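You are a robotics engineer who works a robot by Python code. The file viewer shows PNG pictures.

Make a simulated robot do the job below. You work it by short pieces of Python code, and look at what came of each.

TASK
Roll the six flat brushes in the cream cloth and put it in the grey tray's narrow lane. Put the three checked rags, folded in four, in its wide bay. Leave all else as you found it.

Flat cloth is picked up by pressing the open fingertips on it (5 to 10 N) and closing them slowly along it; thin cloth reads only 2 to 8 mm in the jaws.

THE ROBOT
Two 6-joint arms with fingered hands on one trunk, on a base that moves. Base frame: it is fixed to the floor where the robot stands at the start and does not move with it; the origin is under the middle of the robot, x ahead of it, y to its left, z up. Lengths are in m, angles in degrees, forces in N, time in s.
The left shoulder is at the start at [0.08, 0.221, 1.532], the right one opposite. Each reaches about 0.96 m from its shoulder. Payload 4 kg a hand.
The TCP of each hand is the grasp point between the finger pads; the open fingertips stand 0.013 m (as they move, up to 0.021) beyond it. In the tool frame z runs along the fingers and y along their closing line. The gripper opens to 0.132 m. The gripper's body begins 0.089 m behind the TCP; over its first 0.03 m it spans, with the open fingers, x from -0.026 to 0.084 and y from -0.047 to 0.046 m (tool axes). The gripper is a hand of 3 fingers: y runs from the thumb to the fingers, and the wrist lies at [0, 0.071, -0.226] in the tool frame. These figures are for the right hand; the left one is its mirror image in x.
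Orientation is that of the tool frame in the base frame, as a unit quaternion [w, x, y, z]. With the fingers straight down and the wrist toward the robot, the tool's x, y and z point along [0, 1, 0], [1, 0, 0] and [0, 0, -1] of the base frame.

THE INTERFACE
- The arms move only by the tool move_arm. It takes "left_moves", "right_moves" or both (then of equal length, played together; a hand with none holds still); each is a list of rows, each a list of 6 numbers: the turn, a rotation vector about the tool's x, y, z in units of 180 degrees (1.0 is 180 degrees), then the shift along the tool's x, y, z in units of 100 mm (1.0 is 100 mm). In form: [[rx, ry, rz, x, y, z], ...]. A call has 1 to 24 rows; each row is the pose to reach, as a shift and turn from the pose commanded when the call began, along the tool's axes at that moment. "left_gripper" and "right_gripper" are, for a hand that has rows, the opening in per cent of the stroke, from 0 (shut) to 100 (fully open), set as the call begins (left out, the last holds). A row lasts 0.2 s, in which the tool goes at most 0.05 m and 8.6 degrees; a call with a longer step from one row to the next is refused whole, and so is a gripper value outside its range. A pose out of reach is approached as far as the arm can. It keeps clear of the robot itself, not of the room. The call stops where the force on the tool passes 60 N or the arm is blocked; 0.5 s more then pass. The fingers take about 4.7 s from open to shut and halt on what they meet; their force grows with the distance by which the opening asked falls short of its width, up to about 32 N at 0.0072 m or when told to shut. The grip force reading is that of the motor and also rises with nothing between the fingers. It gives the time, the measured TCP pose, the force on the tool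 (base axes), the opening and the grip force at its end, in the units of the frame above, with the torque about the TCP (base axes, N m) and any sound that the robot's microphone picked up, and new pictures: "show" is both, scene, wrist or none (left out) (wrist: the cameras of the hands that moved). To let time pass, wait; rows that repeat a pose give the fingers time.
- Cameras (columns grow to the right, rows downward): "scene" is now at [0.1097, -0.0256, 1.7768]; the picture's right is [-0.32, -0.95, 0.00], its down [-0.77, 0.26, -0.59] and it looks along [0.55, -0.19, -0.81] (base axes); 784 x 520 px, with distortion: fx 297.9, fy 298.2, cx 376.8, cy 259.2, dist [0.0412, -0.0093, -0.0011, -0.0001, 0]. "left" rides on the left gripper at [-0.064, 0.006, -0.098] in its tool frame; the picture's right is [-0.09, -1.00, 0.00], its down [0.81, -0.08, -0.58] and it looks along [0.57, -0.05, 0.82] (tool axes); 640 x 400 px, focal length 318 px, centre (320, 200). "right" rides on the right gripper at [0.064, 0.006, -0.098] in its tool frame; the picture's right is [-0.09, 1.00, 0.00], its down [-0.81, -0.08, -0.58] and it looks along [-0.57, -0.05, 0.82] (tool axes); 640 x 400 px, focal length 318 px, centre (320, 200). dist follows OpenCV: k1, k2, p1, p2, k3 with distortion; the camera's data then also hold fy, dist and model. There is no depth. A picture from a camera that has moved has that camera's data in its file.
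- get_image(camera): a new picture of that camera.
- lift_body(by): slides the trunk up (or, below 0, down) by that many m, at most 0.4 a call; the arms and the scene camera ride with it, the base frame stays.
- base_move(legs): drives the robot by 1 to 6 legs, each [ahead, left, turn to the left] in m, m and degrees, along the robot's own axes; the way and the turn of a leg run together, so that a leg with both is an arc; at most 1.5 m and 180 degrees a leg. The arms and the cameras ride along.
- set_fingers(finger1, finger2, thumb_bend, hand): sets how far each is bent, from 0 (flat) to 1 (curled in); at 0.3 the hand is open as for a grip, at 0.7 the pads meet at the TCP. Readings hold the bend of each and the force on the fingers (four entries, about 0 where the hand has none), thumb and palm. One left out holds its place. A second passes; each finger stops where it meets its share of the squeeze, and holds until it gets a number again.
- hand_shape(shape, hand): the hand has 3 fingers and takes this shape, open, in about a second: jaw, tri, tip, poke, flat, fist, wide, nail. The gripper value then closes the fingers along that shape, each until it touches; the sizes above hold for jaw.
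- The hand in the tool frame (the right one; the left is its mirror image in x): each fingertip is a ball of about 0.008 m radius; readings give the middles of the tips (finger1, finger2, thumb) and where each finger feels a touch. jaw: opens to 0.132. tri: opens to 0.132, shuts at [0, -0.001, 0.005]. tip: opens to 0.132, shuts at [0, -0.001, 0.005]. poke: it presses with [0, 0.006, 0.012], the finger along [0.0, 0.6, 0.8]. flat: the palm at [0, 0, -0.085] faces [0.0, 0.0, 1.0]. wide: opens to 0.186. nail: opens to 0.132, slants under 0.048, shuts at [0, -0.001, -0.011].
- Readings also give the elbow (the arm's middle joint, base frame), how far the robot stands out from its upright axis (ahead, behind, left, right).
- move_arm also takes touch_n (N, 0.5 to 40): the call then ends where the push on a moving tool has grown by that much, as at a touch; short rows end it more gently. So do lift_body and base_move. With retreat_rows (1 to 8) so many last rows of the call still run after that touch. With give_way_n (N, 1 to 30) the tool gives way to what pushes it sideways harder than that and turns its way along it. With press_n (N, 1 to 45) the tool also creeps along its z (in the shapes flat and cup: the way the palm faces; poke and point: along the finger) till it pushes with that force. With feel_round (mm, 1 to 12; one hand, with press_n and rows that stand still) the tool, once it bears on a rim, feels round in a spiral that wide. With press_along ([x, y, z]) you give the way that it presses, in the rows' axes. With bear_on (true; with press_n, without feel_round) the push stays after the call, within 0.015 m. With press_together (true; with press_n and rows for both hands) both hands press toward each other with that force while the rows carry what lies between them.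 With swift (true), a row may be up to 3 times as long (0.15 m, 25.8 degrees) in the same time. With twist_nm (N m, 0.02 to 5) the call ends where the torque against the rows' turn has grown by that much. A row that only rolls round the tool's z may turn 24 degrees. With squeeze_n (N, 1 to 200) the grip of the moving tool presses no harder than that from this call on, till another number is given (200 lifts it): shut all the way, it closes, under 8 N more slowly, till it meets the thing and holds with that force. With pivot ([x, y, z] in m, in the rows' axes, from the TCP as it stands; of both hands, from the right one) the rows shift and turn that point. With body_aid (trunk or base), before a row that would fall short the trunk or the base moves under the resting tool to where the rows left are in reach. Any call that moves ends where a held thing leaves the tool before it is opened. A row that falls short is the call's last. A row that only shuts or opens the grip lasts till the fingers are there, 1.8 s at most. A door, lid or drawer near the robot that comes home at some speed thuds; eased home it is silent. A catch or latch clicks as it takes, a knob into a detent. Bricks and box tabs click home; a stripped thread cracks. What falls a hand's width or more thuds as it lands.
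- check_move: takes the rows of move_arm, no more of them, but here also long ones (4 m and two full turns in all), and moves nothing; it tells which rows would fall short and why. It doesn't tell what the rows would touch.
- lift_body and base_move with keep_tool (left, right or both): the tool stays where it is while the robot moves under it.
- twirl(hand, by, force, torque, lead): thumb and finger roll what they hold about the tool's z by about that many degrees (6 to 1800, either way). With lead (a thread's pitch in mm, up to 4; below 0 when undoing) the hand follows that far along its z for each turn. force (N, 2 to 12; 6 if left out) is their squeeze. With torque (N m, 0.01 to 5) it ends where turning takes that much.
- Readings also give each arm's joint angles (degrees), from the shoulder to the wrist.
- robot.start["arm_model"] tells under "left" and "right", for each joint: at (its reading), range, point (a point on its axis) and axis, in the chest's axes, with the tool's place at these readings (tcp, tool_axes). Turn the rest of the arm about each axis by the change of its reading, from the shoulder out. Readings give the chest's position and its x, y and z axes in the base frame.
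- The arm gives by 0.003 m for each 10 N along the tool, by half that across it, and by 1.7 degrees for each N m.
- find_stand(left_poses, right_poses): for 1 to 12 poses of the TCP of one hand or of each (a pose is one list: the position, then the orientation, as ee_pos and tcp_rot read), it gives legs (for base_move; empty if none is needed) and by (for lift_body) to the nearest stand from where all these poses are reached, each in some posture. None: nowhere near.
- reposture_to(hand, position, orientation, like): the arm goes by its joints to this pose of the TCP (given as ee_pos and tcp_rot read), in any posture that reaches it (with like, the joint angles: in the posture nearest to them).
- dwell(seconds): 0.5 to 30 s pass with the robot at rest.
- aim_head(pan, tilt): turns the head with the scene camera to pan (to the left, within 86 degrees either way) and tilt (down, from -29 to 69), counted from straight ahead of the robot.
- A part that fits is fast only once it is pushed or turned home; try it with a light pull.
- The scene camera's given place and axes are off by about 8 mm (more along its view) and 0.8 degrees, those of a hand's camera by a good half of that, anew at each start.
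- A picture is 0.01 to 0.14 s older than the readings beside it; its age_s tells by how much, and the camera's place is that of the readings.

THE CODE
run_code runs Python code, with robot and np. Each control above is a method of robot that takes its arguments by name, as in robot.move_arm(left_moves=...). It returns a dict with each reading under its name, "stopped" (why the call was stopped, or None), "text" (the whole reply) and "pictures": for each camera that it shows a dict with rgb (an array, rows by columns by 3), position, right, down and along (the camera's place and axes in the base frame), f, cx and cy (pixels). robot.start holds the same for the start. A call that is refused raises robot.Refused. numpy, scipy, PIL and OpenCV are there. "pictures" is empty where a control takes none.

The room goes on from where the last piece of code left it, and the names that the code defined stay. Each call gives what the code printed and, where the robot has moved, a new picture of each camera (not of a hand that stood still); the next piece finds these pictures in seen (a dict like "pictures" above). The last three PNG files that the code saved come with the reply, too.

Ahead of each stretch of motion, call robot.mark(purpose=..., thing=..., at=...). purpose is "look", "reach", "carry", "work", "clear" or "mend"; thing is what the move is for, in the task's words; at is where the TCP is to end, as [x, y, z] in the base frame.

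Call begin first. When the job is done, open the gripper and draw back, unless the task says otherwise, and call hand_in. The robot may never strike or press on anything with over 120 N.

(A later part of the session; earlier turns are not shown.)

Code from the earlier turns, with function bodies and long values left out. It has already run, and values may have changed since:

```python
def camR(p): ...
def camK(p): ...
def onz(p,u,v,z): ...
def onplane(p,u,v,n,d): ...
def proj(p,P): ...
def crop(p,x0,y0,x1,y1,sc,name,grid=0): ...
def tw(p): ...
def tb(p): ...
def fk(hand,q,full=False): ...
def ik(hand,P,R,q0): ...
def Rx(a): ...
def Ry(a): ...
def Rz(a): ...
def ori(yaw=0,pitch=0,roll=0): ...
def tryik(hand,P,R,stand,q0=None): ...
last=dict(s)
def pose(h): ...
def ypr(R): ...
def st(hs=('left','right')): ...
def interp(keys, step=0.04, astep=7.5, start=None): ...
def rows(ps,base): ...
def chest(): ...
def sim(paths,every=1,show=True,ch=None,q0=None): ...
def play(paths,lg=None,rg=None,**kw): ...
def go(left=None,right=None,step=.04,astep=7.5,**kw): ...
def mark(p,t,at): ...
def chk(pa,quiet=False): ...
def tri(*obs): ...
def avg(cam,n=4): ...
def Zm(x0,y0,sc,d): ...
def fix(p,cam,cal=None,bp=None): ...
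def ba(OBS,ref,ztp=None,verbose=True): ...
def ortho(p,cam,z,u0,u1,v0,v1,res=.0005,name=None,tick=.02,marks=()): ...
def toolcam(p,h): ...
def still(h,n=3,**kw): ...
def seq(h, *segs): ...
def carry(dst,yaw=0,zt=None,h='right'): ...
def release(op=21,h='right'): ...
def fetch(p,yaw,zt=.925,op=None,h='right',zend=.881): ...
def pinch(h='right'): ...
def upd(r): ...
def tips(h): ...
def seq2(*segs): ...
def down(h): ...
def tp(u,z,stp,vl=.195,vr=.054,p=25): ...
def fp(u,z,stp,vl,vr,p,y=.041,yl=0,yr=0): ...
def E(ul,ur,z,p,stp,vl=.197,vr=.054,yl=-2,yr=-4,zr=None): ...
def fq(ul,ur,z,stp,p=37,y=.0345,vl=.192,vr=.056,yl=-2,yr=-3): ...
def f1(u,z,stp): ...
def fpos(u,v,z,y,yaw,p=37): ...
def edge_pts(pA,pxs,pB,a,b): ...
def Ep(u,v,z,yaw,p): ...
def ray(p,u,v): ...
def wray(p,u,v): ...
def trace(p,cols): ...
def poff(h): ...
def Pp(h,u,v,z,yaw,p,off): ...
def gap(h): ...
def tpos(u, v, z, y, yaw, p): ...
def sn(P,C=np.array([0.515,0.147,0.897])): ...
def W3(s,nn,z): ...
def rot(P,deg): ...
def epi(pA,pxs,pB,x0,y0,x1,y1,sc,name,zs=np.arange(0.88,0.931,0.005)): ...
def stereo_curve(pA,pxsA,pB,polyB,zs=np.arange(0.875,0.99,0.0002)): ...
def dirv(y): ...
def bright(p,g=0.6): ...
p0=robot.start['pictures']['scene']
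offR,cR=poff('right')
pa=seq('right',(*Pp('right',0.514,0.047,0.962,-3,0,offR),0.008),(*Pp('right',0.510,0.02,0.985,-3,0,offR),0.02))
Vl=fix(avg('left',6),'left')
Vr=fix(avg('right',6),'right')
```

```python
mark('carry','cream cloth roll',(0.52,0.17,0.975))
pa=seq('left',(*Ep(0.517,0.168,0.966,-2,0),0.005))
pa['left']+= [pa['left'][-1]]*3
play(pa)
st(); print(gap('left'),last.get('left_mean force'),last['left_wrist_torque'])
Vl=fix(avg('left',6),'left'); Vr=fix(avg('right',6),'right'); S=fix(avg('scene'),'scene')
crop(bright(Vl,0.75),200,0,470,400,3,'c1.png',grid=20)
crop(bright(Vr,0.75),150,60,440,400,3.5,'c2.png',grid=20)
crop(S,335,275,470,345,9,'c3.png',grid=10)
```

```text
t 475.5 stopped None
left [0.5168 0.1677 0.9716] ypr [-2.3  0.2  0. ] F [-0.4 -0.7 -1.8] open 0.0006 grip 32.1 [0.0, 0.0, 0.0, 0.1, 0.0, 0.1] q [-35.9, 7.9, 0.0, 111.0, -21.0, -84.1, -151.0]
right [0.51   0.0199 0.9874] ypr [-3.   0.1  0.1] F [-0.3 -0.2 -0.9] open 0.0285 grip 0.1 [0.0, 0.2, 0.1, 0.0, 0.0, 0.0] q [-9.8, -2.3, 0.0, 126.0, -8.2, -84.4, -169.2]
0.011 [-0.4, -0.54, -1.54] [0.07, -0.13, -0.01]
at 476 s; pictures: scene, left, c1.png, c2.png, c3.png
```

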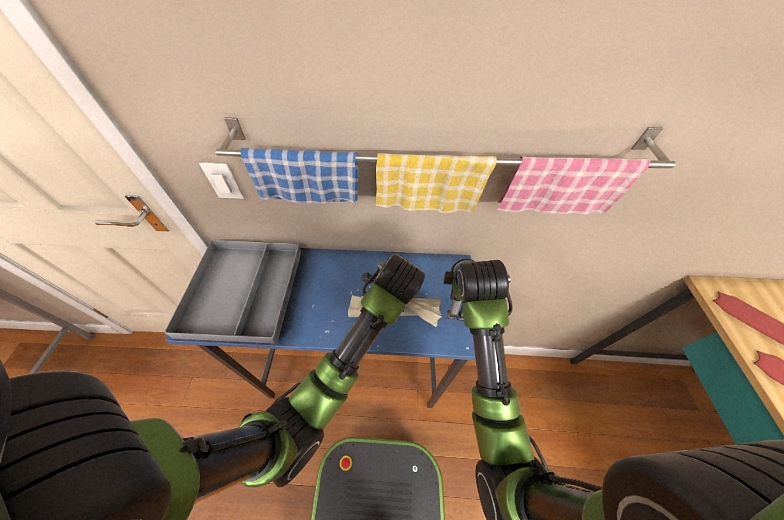

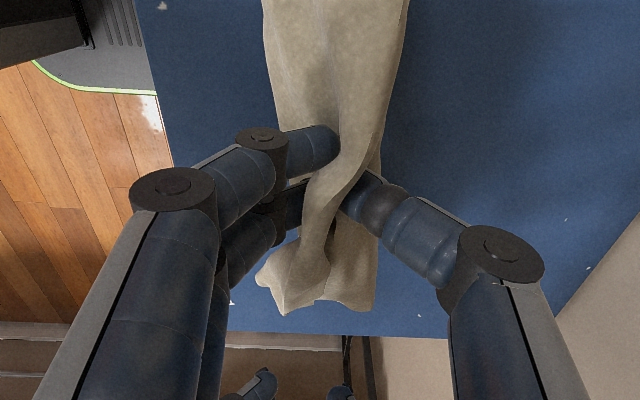

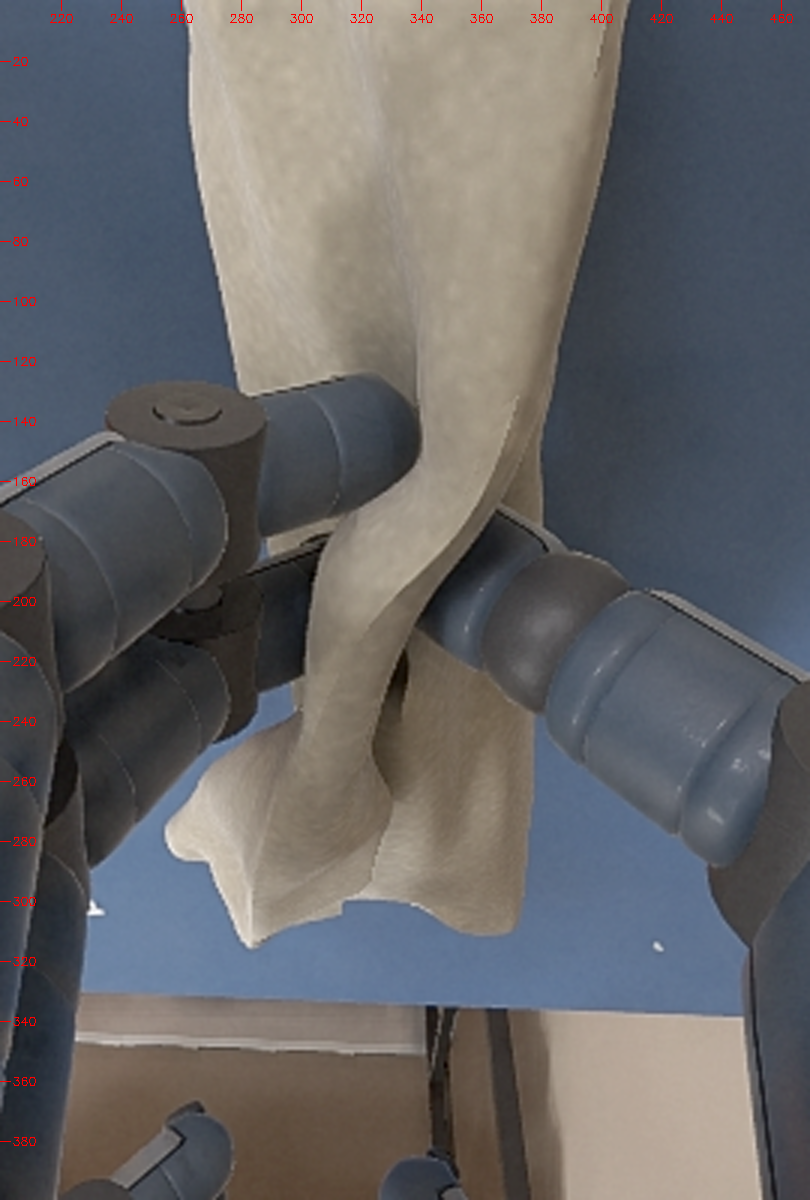

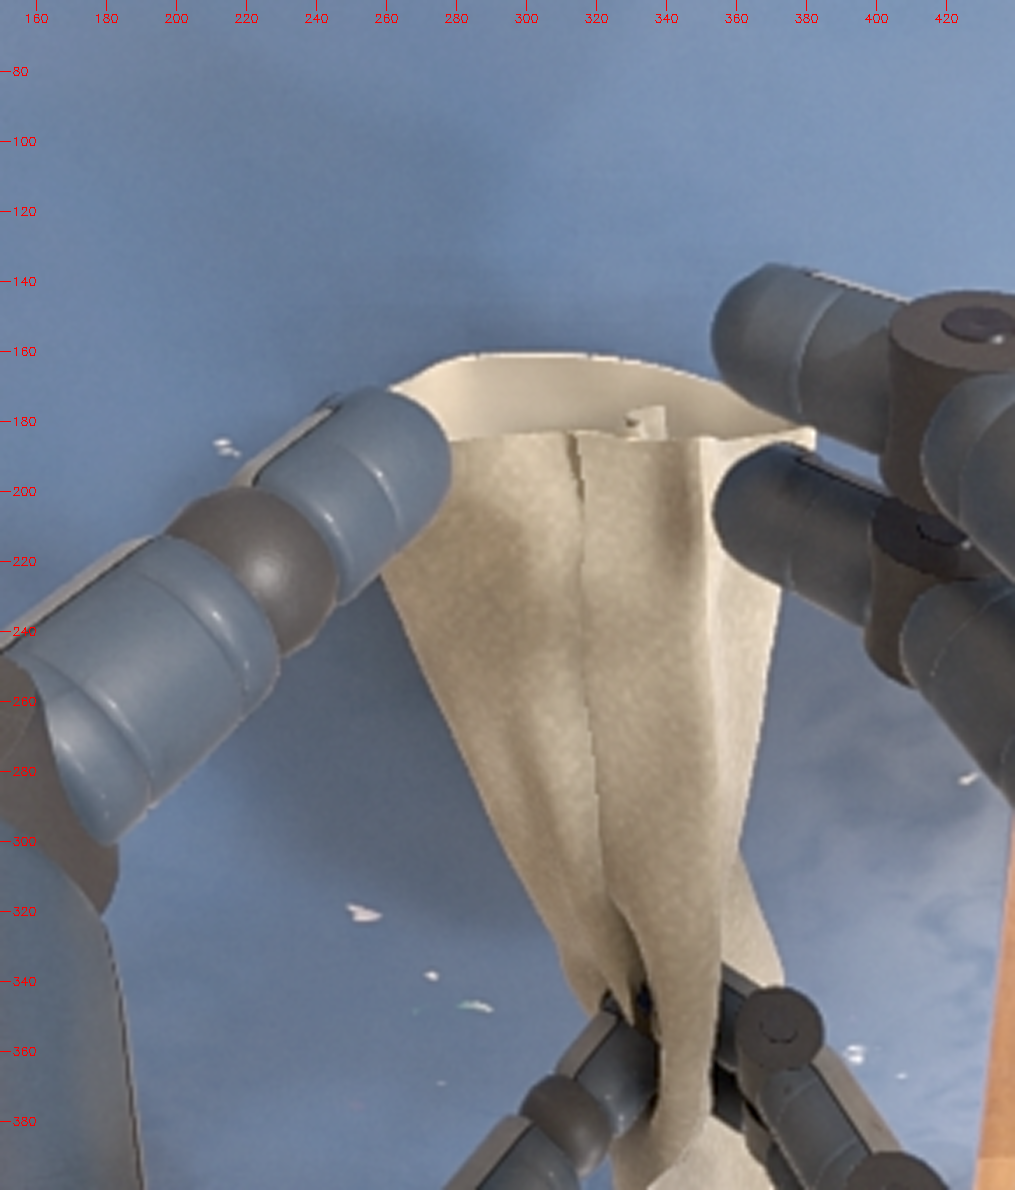

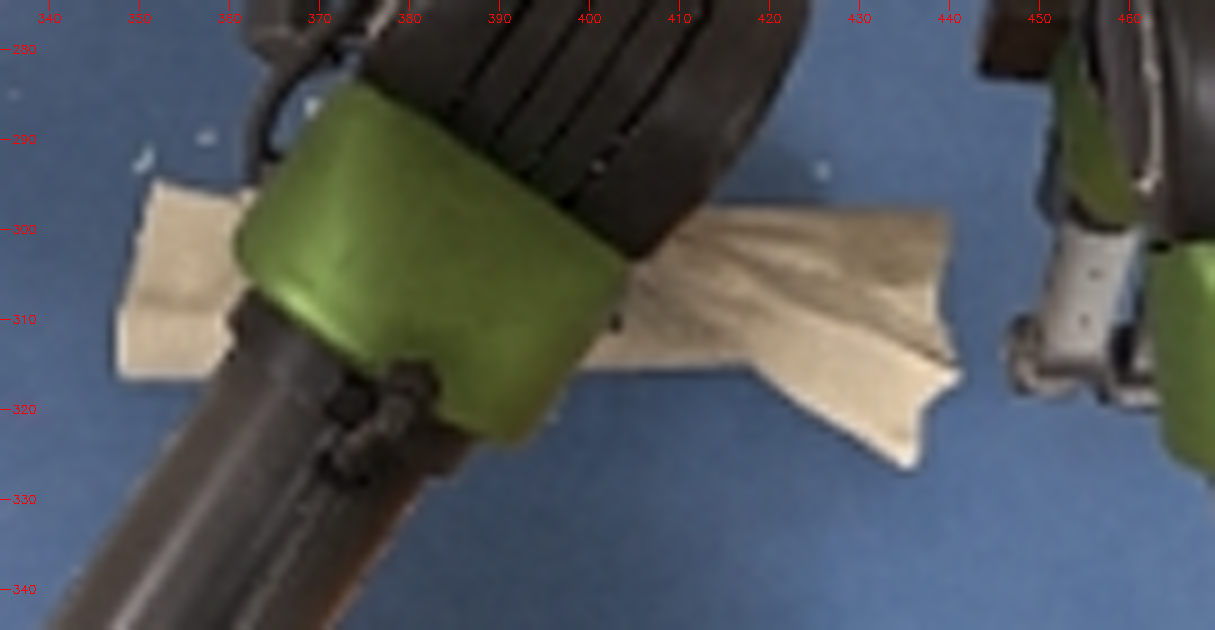

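```python
print('near flare',tri((Vl,255,280),(Vr,382,183),(S,435.5,325.5)))
print('ridge tip',tri((Vl,284,315),(Vr,350,185),(S,440.5,316)))
print('far corner',tri((Vl,372,307),(S,439.5,298)))
for z in (0.91,0.92,0.93,0.94):
    print(z,[np.round(tw(onz(S,x,y,z))[:2],4).tolist() for x,y in [(347.5,316),(347.5,309.5),(351.5,294.5),(400,315.5),(415,297.5)]])
print(poff('left'))
ortho(S,None,0.92,0.38,0.78,0.44,0.82,0.0005,'c1.png')
```

```text
near flare (array([0.4755, 0.0557, 0.9284]), [1.1, 1.2, 0.1])
ridge tip (array([0.4959, 0.0435, 0.9456]), [0.9, 0.9, 0.3])
far corner (array([0.5558, 0.0415, 0.9353]), [0.3, 0.1])
0.91 [[0.497, 0.297], [0.5169, 0.2994], [0.5657, 0.2936], [0.5073, 0.1502], [0.5669, 0.1075]]
0.92 [[0.4924, 0.2956], [0.512, 0.298], [0.5602, 0.2922], [0.5026, 0.1506], [0.5614, 0.1086]]
0.93 [[0.4878, 0.2942], [0.5072, 0.2965], [0.5547, 0.2908], [0.4979, 0.1511], [0.5559, 0.1096]]
0.94 [[0.4832, 0.2928], [0.5023, 0.2951], [0.5492, 0.2894], [0.4931, 0.1516], [0.5504, 0.1106]]
(array([-0.0002,  0.0011,  0.0026]), array([0.5157, 0.1679, 0.969 ]))
at 476 s; pictures: c1.png
```

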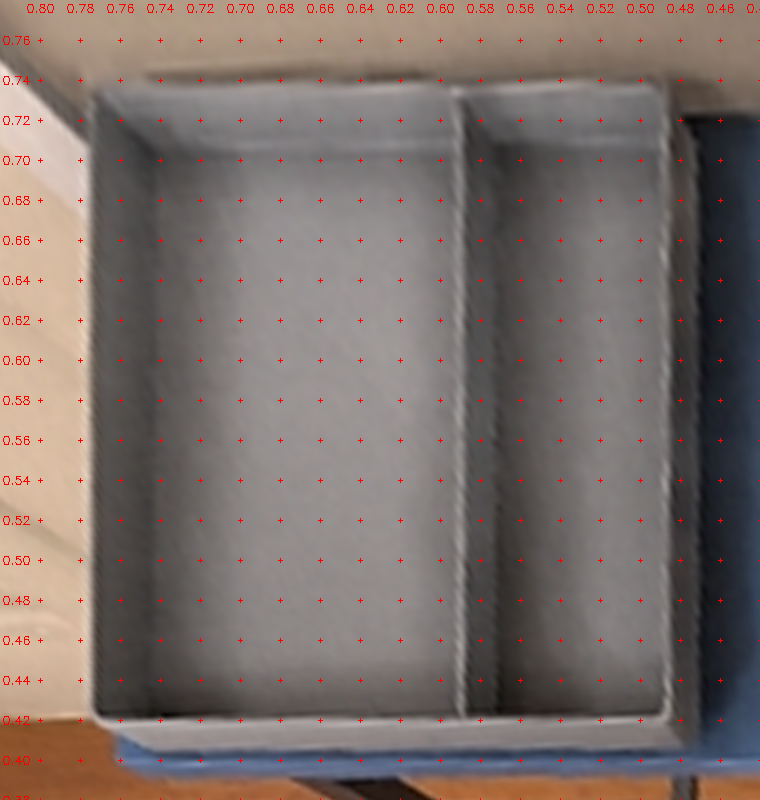

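```python
P,R=pose('left'); wr=P+R@np.array([0,0.071,-0.226]); print('wrist',wr,'elbow',tw(last['left_elbow']))
for z in (1.20,1.23,1.26):
    print(z,[np.round(tw(onz(S,x,y,z))[:2],3).tolist() for x,y in [(397,255),(424,272),(410,262),(374,280),(404,302)]])
offL,cL=poff('left')
def smooth(t): return t*t*(3-2*t)
path=[]
N=22
for i in range(1,N+1):
    t=i/N; s=smooth(t)
    z=0.969+(1.005-0.969)*smooth(min(1,t/0.35))
    yaw=-2.3+92.3*smooth(t)
    u=0.5157+(0.573-0.5157)*smooth(max(0,(t-0.2)/0.8))
    v=0.168+(0.538-0.168)*s
    path.append(Pp('left',u,v,z,yaw,0,offL))
pa={'left':path}
chk(pa)
print(max(np.linalg.norm(path[i+1][0]-path[i][0]) for i in range(N-1)))
```

```text
wrist [0.4452 0.1705 1.1974] elbow [0.1848 0.3561 1.066 ]
1.2 [[0.501, 0.172], [0.464, 0.12], [0.486, 0.146], [0.44, 0.215], [0.397, 0.157]]
1.23 [[0.479, 0.173], [0.444, 0.124], [0.464, 0.149], [0.421, 0.213], [0.381, 0.159]]
1.26 [[0.457, 0.174], [0.424, 0.128], [0.443, 0.152], [0.403, 0.211], [0.365, 0.161]]
every row is in reach
left fingertips at the last pose, as now bent (base frame): [[0.706, 0.314, 1.003], [0.729, 0.306, 1.002], [0.721, 0.32, 1.006]]
0.025671761908601425
at 476 s; pictures: scene
```

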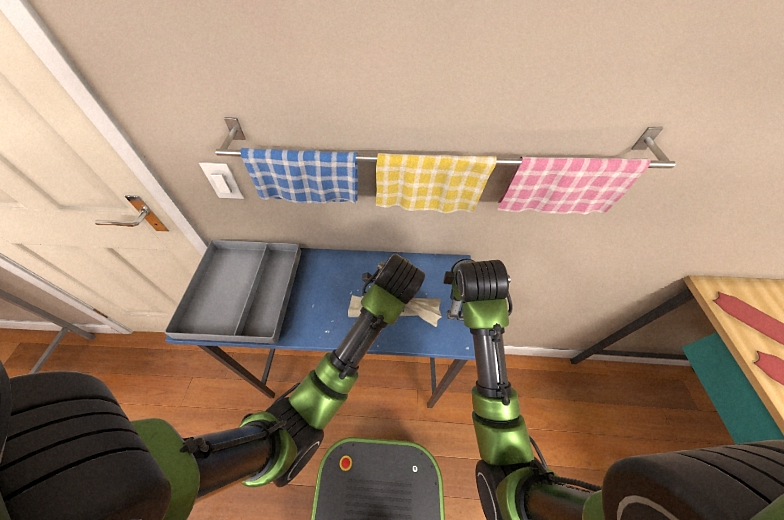

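```python
path=[]
N=24
for i in range(1,N+1):
    t=i/N; s=smooth(t)
    z=0.969+(1.003-0.969)*smooth(min(1,t/0.35))
    yaw=-2.3+92.3*smooth(t)
    u=0.5157+(0.573-0.5157)*smooth(max(0,(t-0.2)/0.8))
    v=0.168+(0.538-0.168)*s
    path.append(Pp('left',u,v,z,yaw,0,offL))
mark('carry','cream cloth roll',(0.576,0.538,0.925))
play({'left':path})
st(['left']); print(gap('left'))
Vl=fix(avg('left',4),'left'); S=fix(avg('scene'),'scene')
crop(bright(Vl,0.75),120,0,560,400,2.5,'c1.png',grid=20)
crop(S,150,220,330,360,6,'c2.png',grid=10)
```

```text
t 481.6 stopped None
left [0.5708 0.5391 1.0051] ypr [90.2 -0.  -0. ] F [-0.1 -0.  -1.5] open 0.0006 grip 32.3 [0.1, 0.0, 0.1, 0.1, 0.1, 0.2] q [7.3, 17.4, 0.0, 104.1, -42.6, -109.3, -116.2]
0.0103
at 482 s; pictures: scene, left, c1.png, c2.png
```

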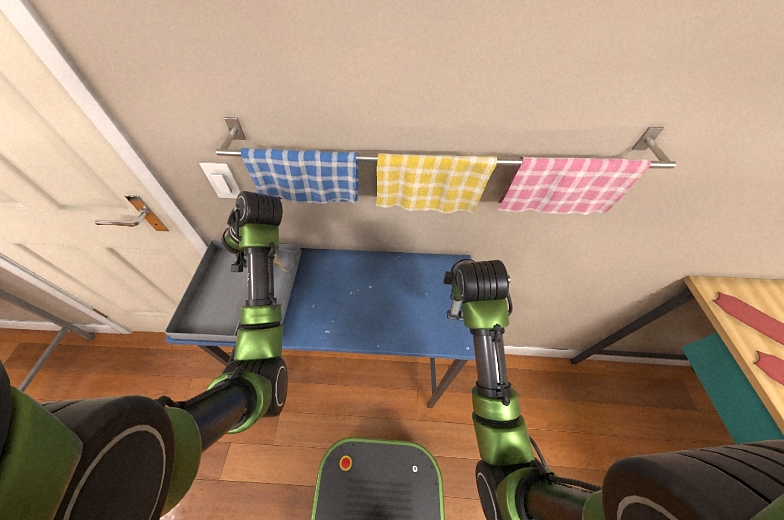

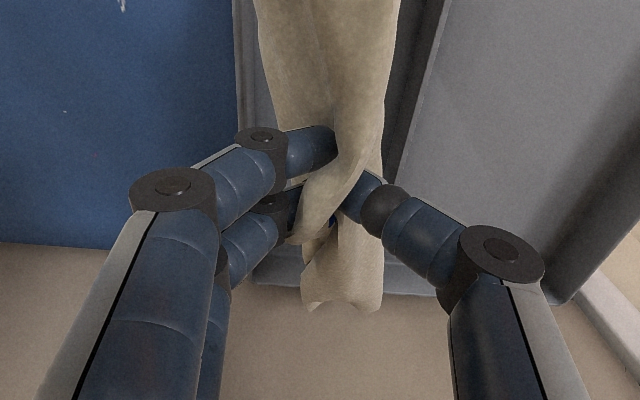

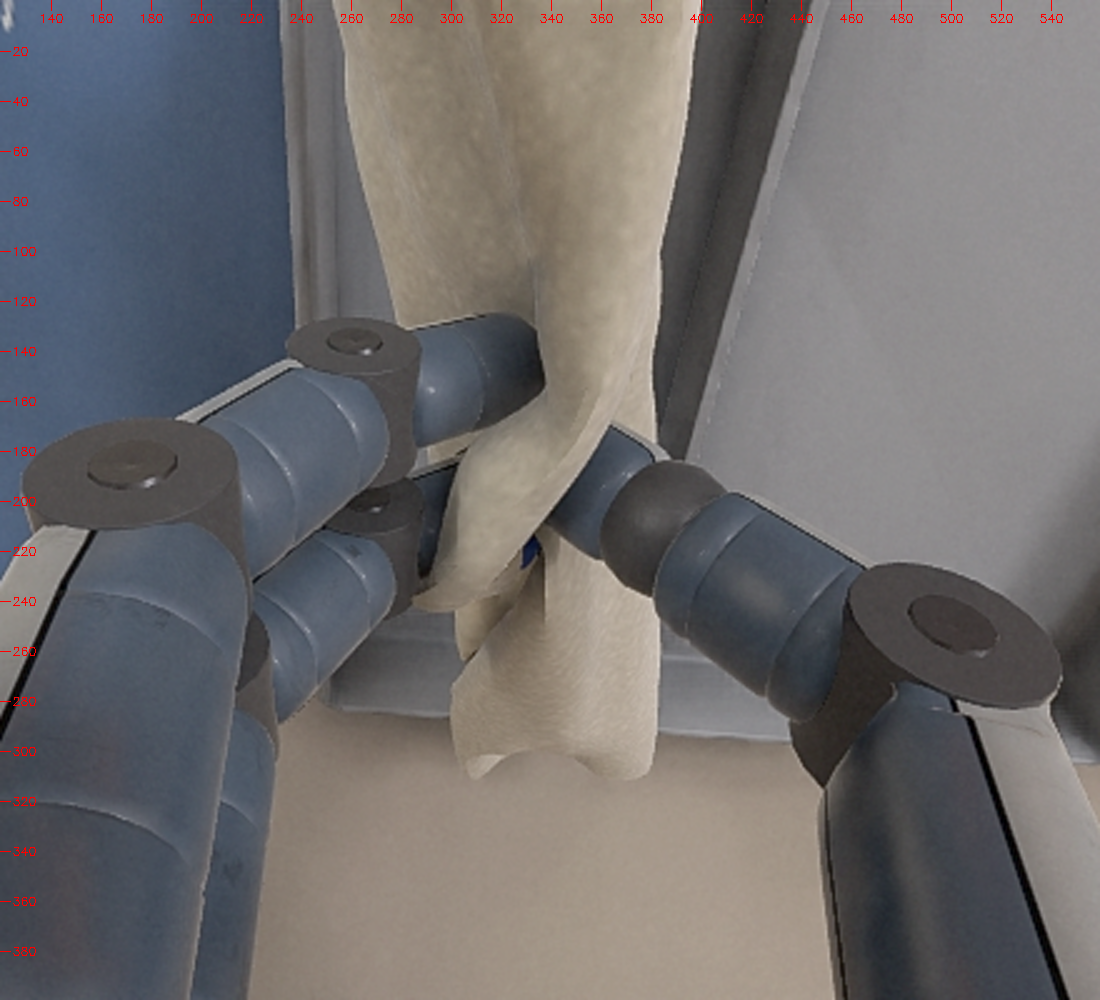

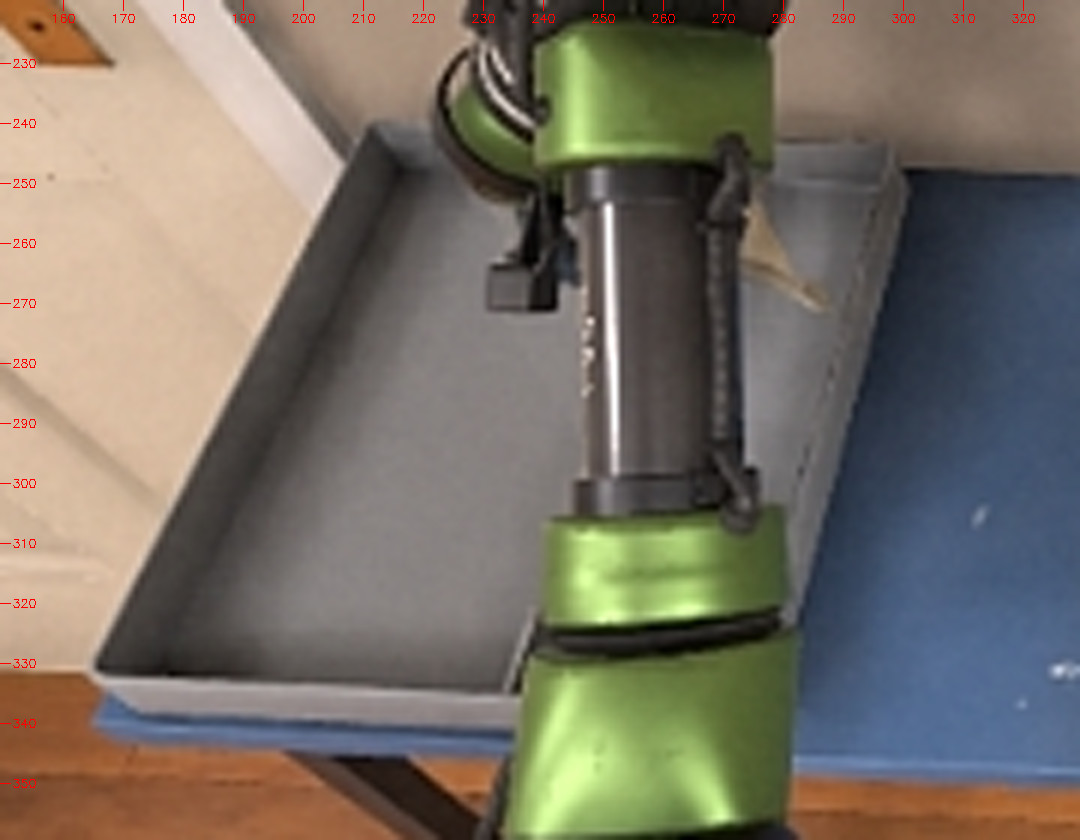

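```python
S=fix(avg('scene',8),'scene')
crop(S,255,235,310,290,16,'c2.png',grid=5)
for z in (0.91,0.93,0.95,0.97,0.99):
    print(z,[np.round(tw(onz(S,x,y,z))[:2],4).tolist() for x,y in [(287,271),(275,252),(273,263)]])
print(np.ravel(proj(S,tb(poff('left')[1]))))
for z in (0.95,0.96,0.97,0.98,0.99):
    print(z,[np.round(tw(onz(Vl,x,y,z))[:2],4).tolist() for x,y in [(285,240),(300,275),(308,310),(378,305),(303,245),(383,260),(255,0),(399,0)]])
print('rim',[np.round(tw(onz(Vl,x,y,0.92))[:2],4).tolist() for x,y in [(233,0),(238,125),(448,0),(397,180),(252,283),(420,296)]])
Vl54=Vl
```

```text
0.91 [[0.6363, 0.5029], [0.7069, 0.559], [0.6636, 0.5539]]
0.93 [[0.6235, 0.4947], [0.6922, 0.5494], [0.6501, 0.5444]]
0.95 [[0.6107, 0.4865], [0.6776, 0.5398], [0.6365, 0.5349]]
0.97 [[0.5979, 0.4784], [0.6629, 0.5302], [0.623, 0.5255]]
0.99 [[0.5851, 0.4702], [0.6483, 0.5206], [0.6095, 0.516]]
[259.6494 271.5606]
0.95 [[0.6571, 0.5203], [0.69, 0.5325], [0.7303, 0.5418], [0.7173, 0.5958], [0.6602, 0.5325], [0.6679, 0.5888], [0.5232, 0.502], [0.5168, 0.5618]]
0.96 [[0.6478, 0.5209], [0.6786, 0.5324], [0.7163, 0.541], [0.7042, 0.5916], [0.6507, 0.5323], [0.6579, 0.585], [0.5225, 0.5038], [0.5165, 0.5598]]
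0.97 [[0.6385, 0.5215], [0.6672, 0.5322], [0.7024, 0.5403], [0.6911, 0.5874], [0.6412, 0.5322], [0.648, 0.5813], [0.5217, 0.5056], [0.5162, 0.5578]]
0.98 [[0.6293, 0.5221], [0.6559, 0.532], [0.6885, 0.5395], [0.678, 0.5832], [0.6318, 0.532], [0.638, 0.5775], [0.521, 0.5074], [0.5158, 0.5557]]
0.99 [[0.62, 0.5227], [0.6445, 0.5319], [0.6745, 0.5387], [0.6648, 0.579], [0.6223, 0.5318], [0.628, 0.5738], [0.5203, 0.5091], [0.5155, 0.5537]]
rim [[0.5266, 0.4858], [0.5925, 0.4855], [0.5152, 0.5921], [0.6205, 0.5926], [0.7395, 0.4916], [0.7392, 0.6435]]
at 482 s; pictures: c2.png
```

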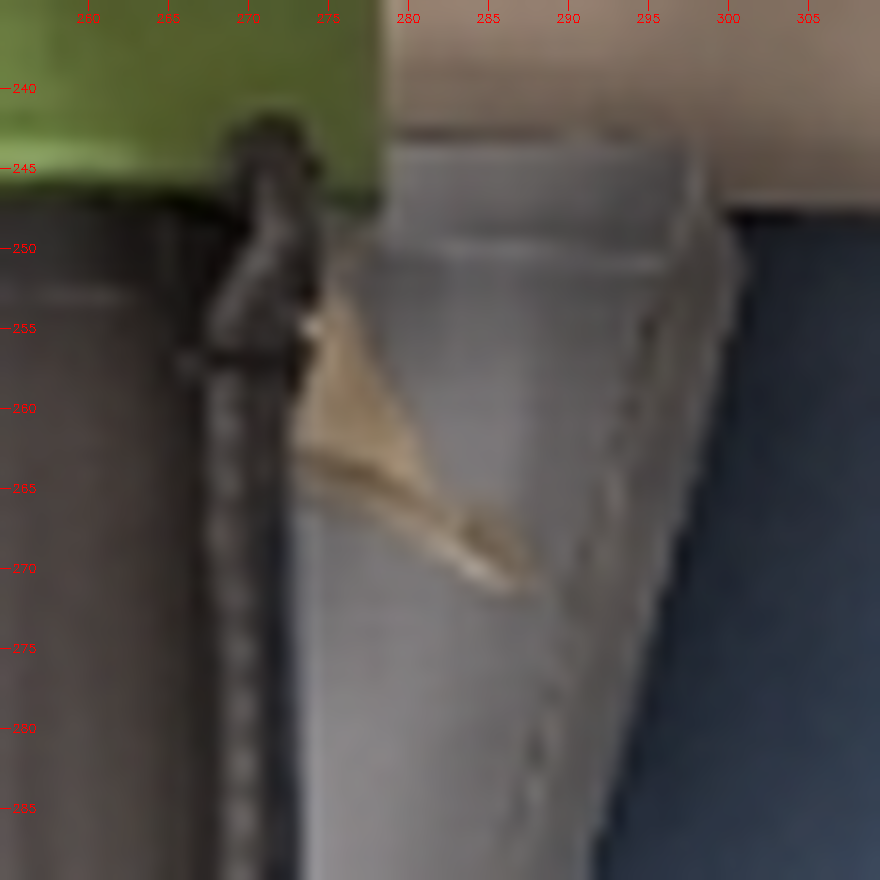

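```python
from scipy.interpolate import CubicSpline, PchipInterpolator
def spl(keys,step=0.008,ease=True,nmax=None):
    K=np.array(keys,float); d=np.r_[0,np.cumsum(np.maximum(np.linalg.norm(np.diff(K[:,:3],axis=0),axis=1),1e-4))]
    cs=PchipInterpolator(d,K)
    n=int(np.ceil(d[-1]/step*(1.25 if ease else 1)))
    if nmax: n=min(n,nmax)
    t=np.arange(1,n+1)/n
    if ease: t=0.5*t+0.5*smooth(t)
    return cs(t*d[-1])
offL,cL=poff('left'); print(cL)
keys=[(*cL,90),(0.573,0.525,1.018,89),(0.575,0.490,1.020,88),(0.575,0.468,1.004,87),(0.575,0.472,0.984,86)]
pa={'left':[Pp('left',k_[0],k_[1],k_[2],k_[3],0,offL) for k_ in spl(keys,0.009)]}
print(len(pa['left']))
if chk(pa,True):
    mark('mend','cream cloth roll',(0.575,0.472,0.986))
    play(pa)
st(['left']); print(gap('left'))
Vl=fix(avg('left',4),'left'); S=fix(avg('scene'),'scene')
crop(bright(Vl,0.75),120,0,560,400,2.5,'c1.png',grid=20)
crop(S,190,220,370,360,6,'c2.png',grid=10)
```

```text
[0.5708 0.5383 1.0027]
15
t 485.1 stopped None
left [0.5752 0.473  0.9865] ypr [86.   0.  -0.2] F [-0.  -1.2 -1. ] open 0.0006 grip 32.0 [0.0, 0.0, 0.0, 0.0, 0.0, 0.0] q [-0.8, 15.6, 0.0, 103.4, -42.8, -109.8, -111.8]
0.0103
at 485 s; pictures: scene, left, c1.png, c2.png
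```

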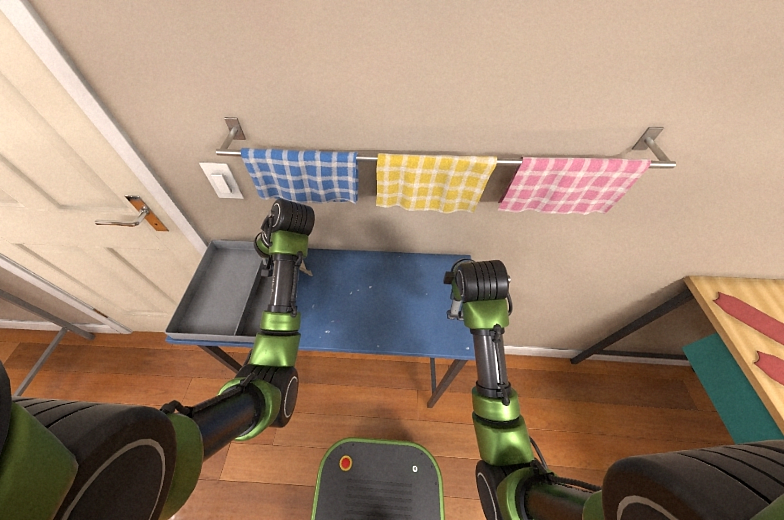

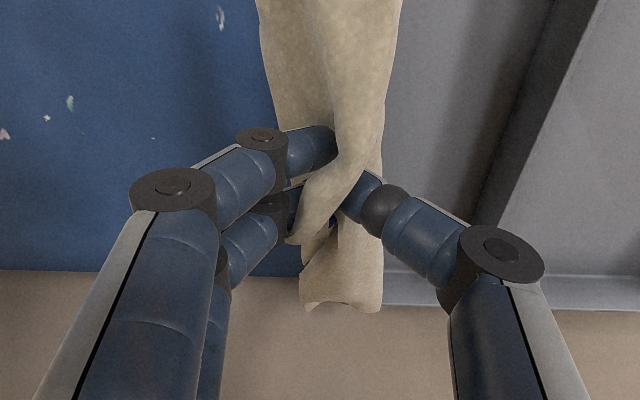

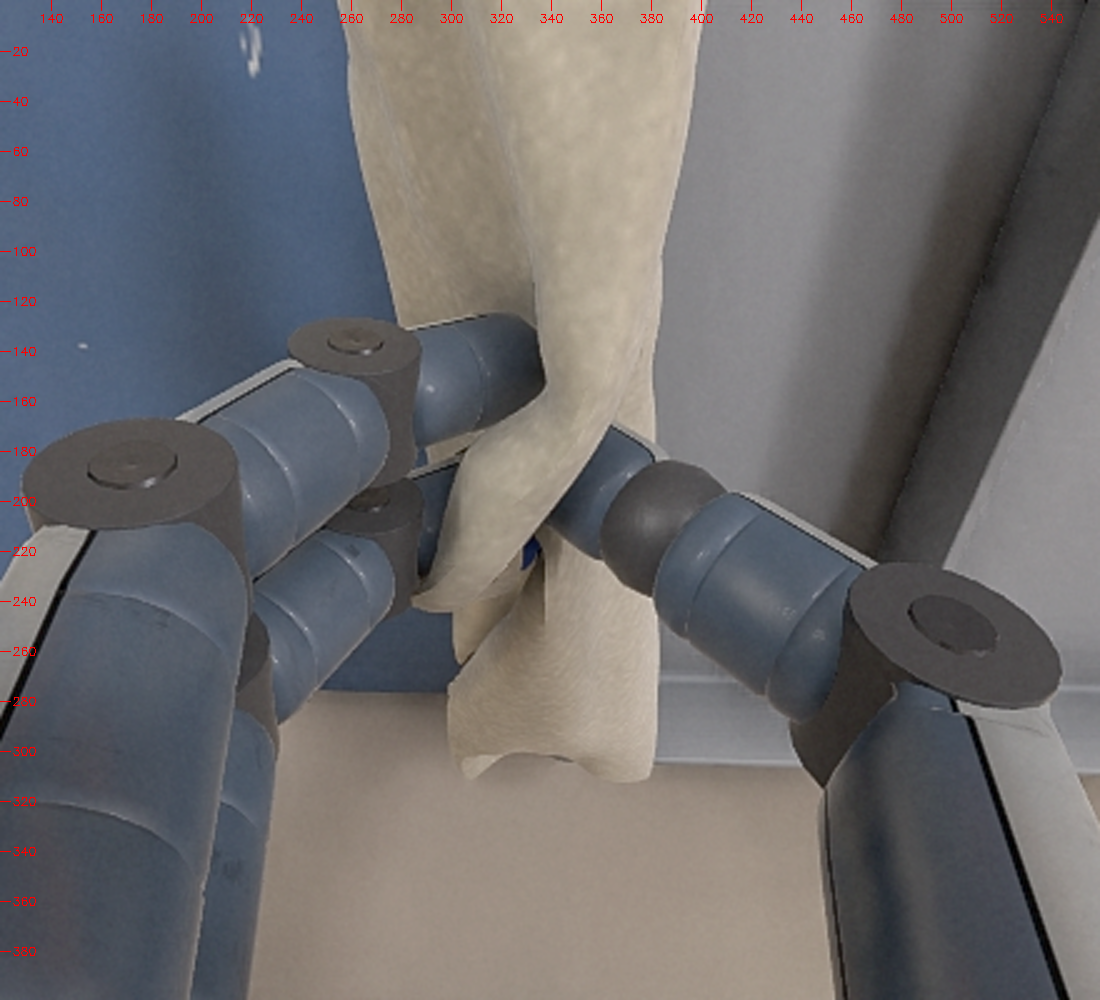

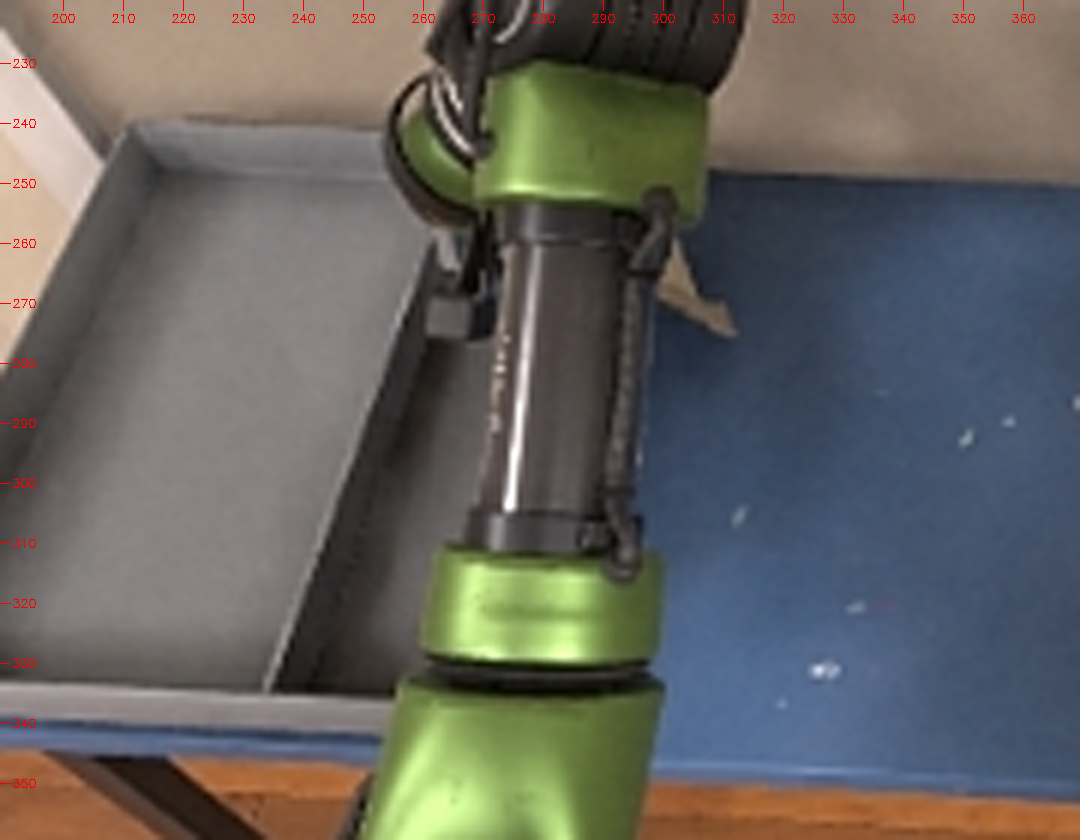

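```python
offL,cL=poff('left'); print(cL)
keys=[(*cL,86),(0.575,0.50,0.980,86),(0.575,0.526,0.976,86.5),(0.575,0.534,0.963,87),(0.575,0.534,0.945,87)]
pa={'left':[Pp('left',k_[0],k_[1],k_[2],k_[3],0,offL) for k_ in spl(keys,0.008)]}
print(len(pa['left']))
if chk(pa,True):
    mark('carry','cream cloth roll',(0.575,0.534,0.925))
    play(pa)
st(['left']); print(gap('left'))
Vl=fix(avg('left',4),'left'); S=fix(avg('scene'),'scene')
crop(bright(Vl,0.75),120,0,560,400,2.5,'c1.png',grid=20)
crop(S,190,220,370,360,6,'c2.png',grid=10)
```

```text
[0.5752 0.4723 0.9841]
14
t 488.3 stopped None
left [0.5755 0.535  0.9479] ypr [86.9  0.2  0.1] F [-0.5 -0.2 -1.2] open 0.0006 grip 31.3 [0.1, 0.0, 0.0, 0.1, 0.1, 0.1] q [6.7, 14.2, 0.0, 98.5, -40.3, -100.8, -112.0]
0.0103
at 488 s; pictures: scene, left, c1.png, c2.png
```

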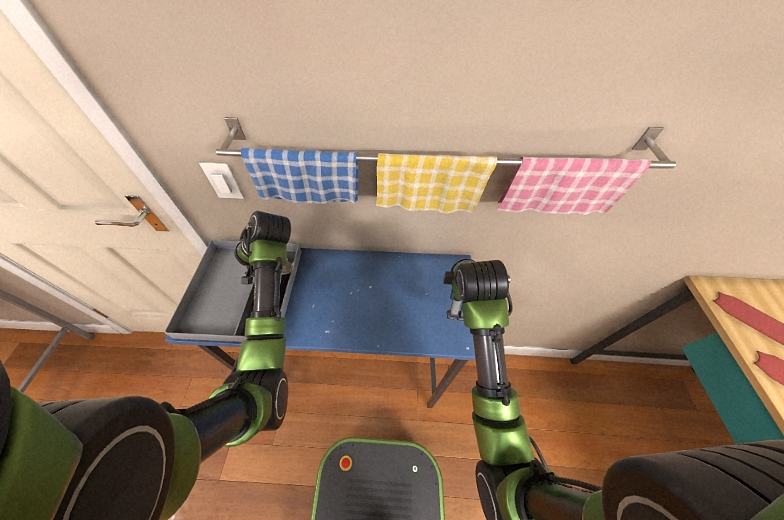

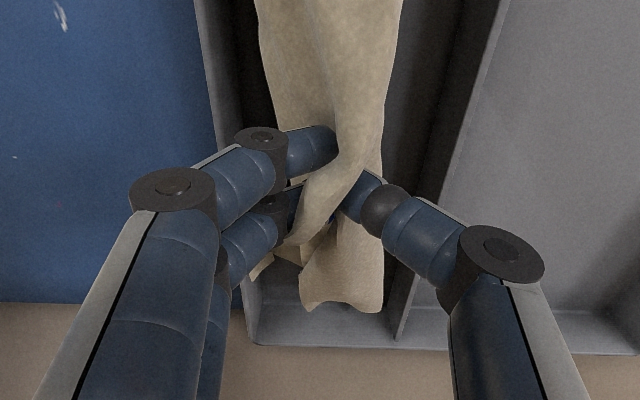

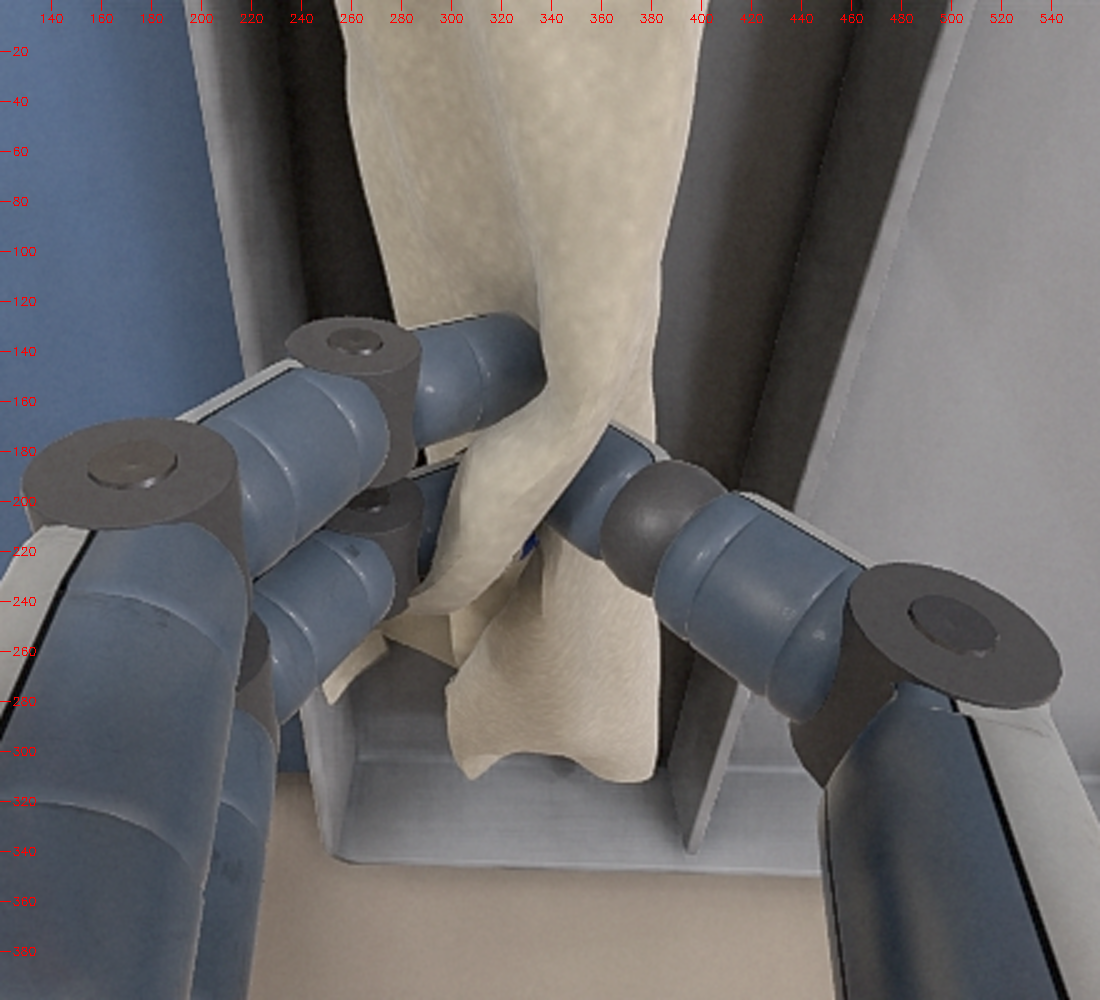

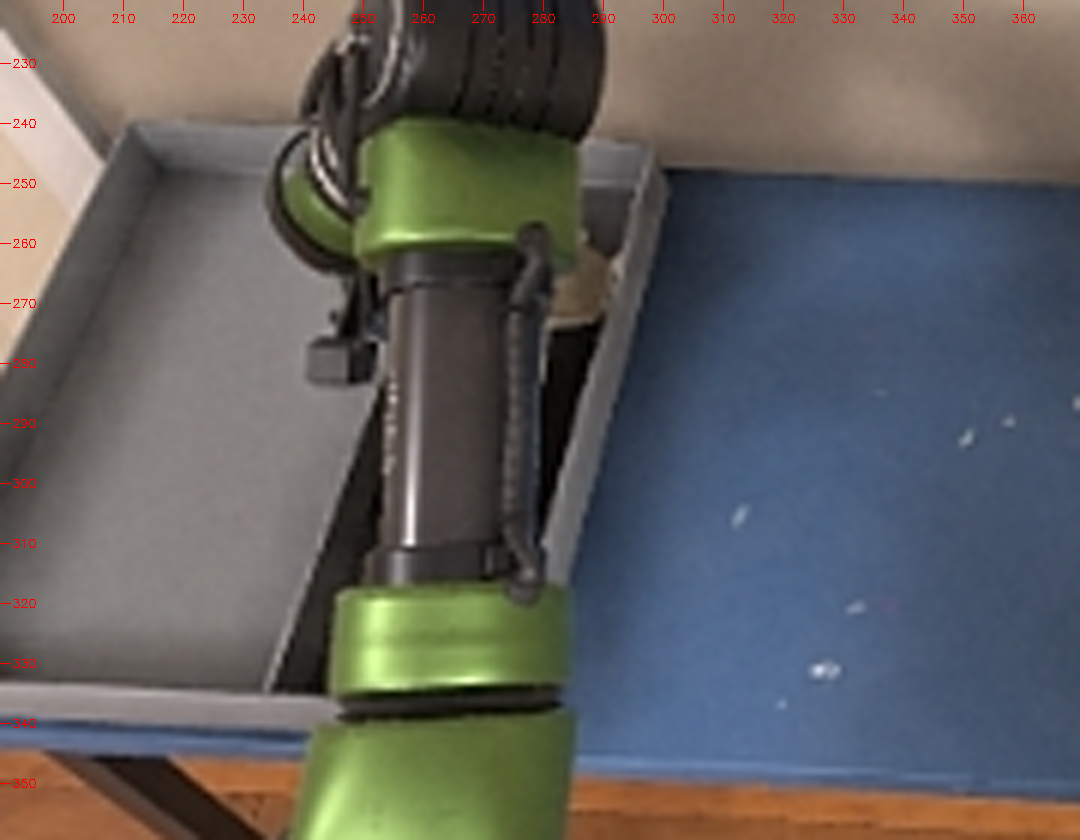

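```python
offL,cL=poff('left'); print(cL)
keys=[(*cL,87),(0.576,0.529,0.936,86),(0.576,0.527,0.925,85.5)]
pa={'left':[Pp('left',k_[0],k_[1],k_[2],k_[3],0,offL) for k_ in spl(keys,0.005)]}
pa['left']+=[pa['left'][-1]]*2
mark('carry','cream cloth roll',(0.576,0.527,0.927))
play(pa)
st(['left']); print(gap('left'),last.get('left_mean force'))
Vl=fix(avg('left',4),'left'); S=fix(avg('scene'),'scene')
crop(bright(Vl,0.75),120,0,560,400,2.5,'c1.png',grid=20)
crop(S,190,220,370,360,6,'c2.png',grid=10)
```

```text
[0.5755 0.5343 0.9455]
t 490.1 stopped None
left [0.576  0.5273 0.9274] ypr [85.8 -0.4  0.2] F [-0.7 -0.9  0. ] open 0.0006 grip 32.2 [0.0, 0.0, 0.0, 0.0, 0.0, 0.0] q [5.8, 13.5, 0.0, 95.9, -40.0, -98.6, -110.4]
0.0103 [-0.84, -0.38, 0.11]
at 490 s; pictures: scene, left, c1.png, c2.png
```

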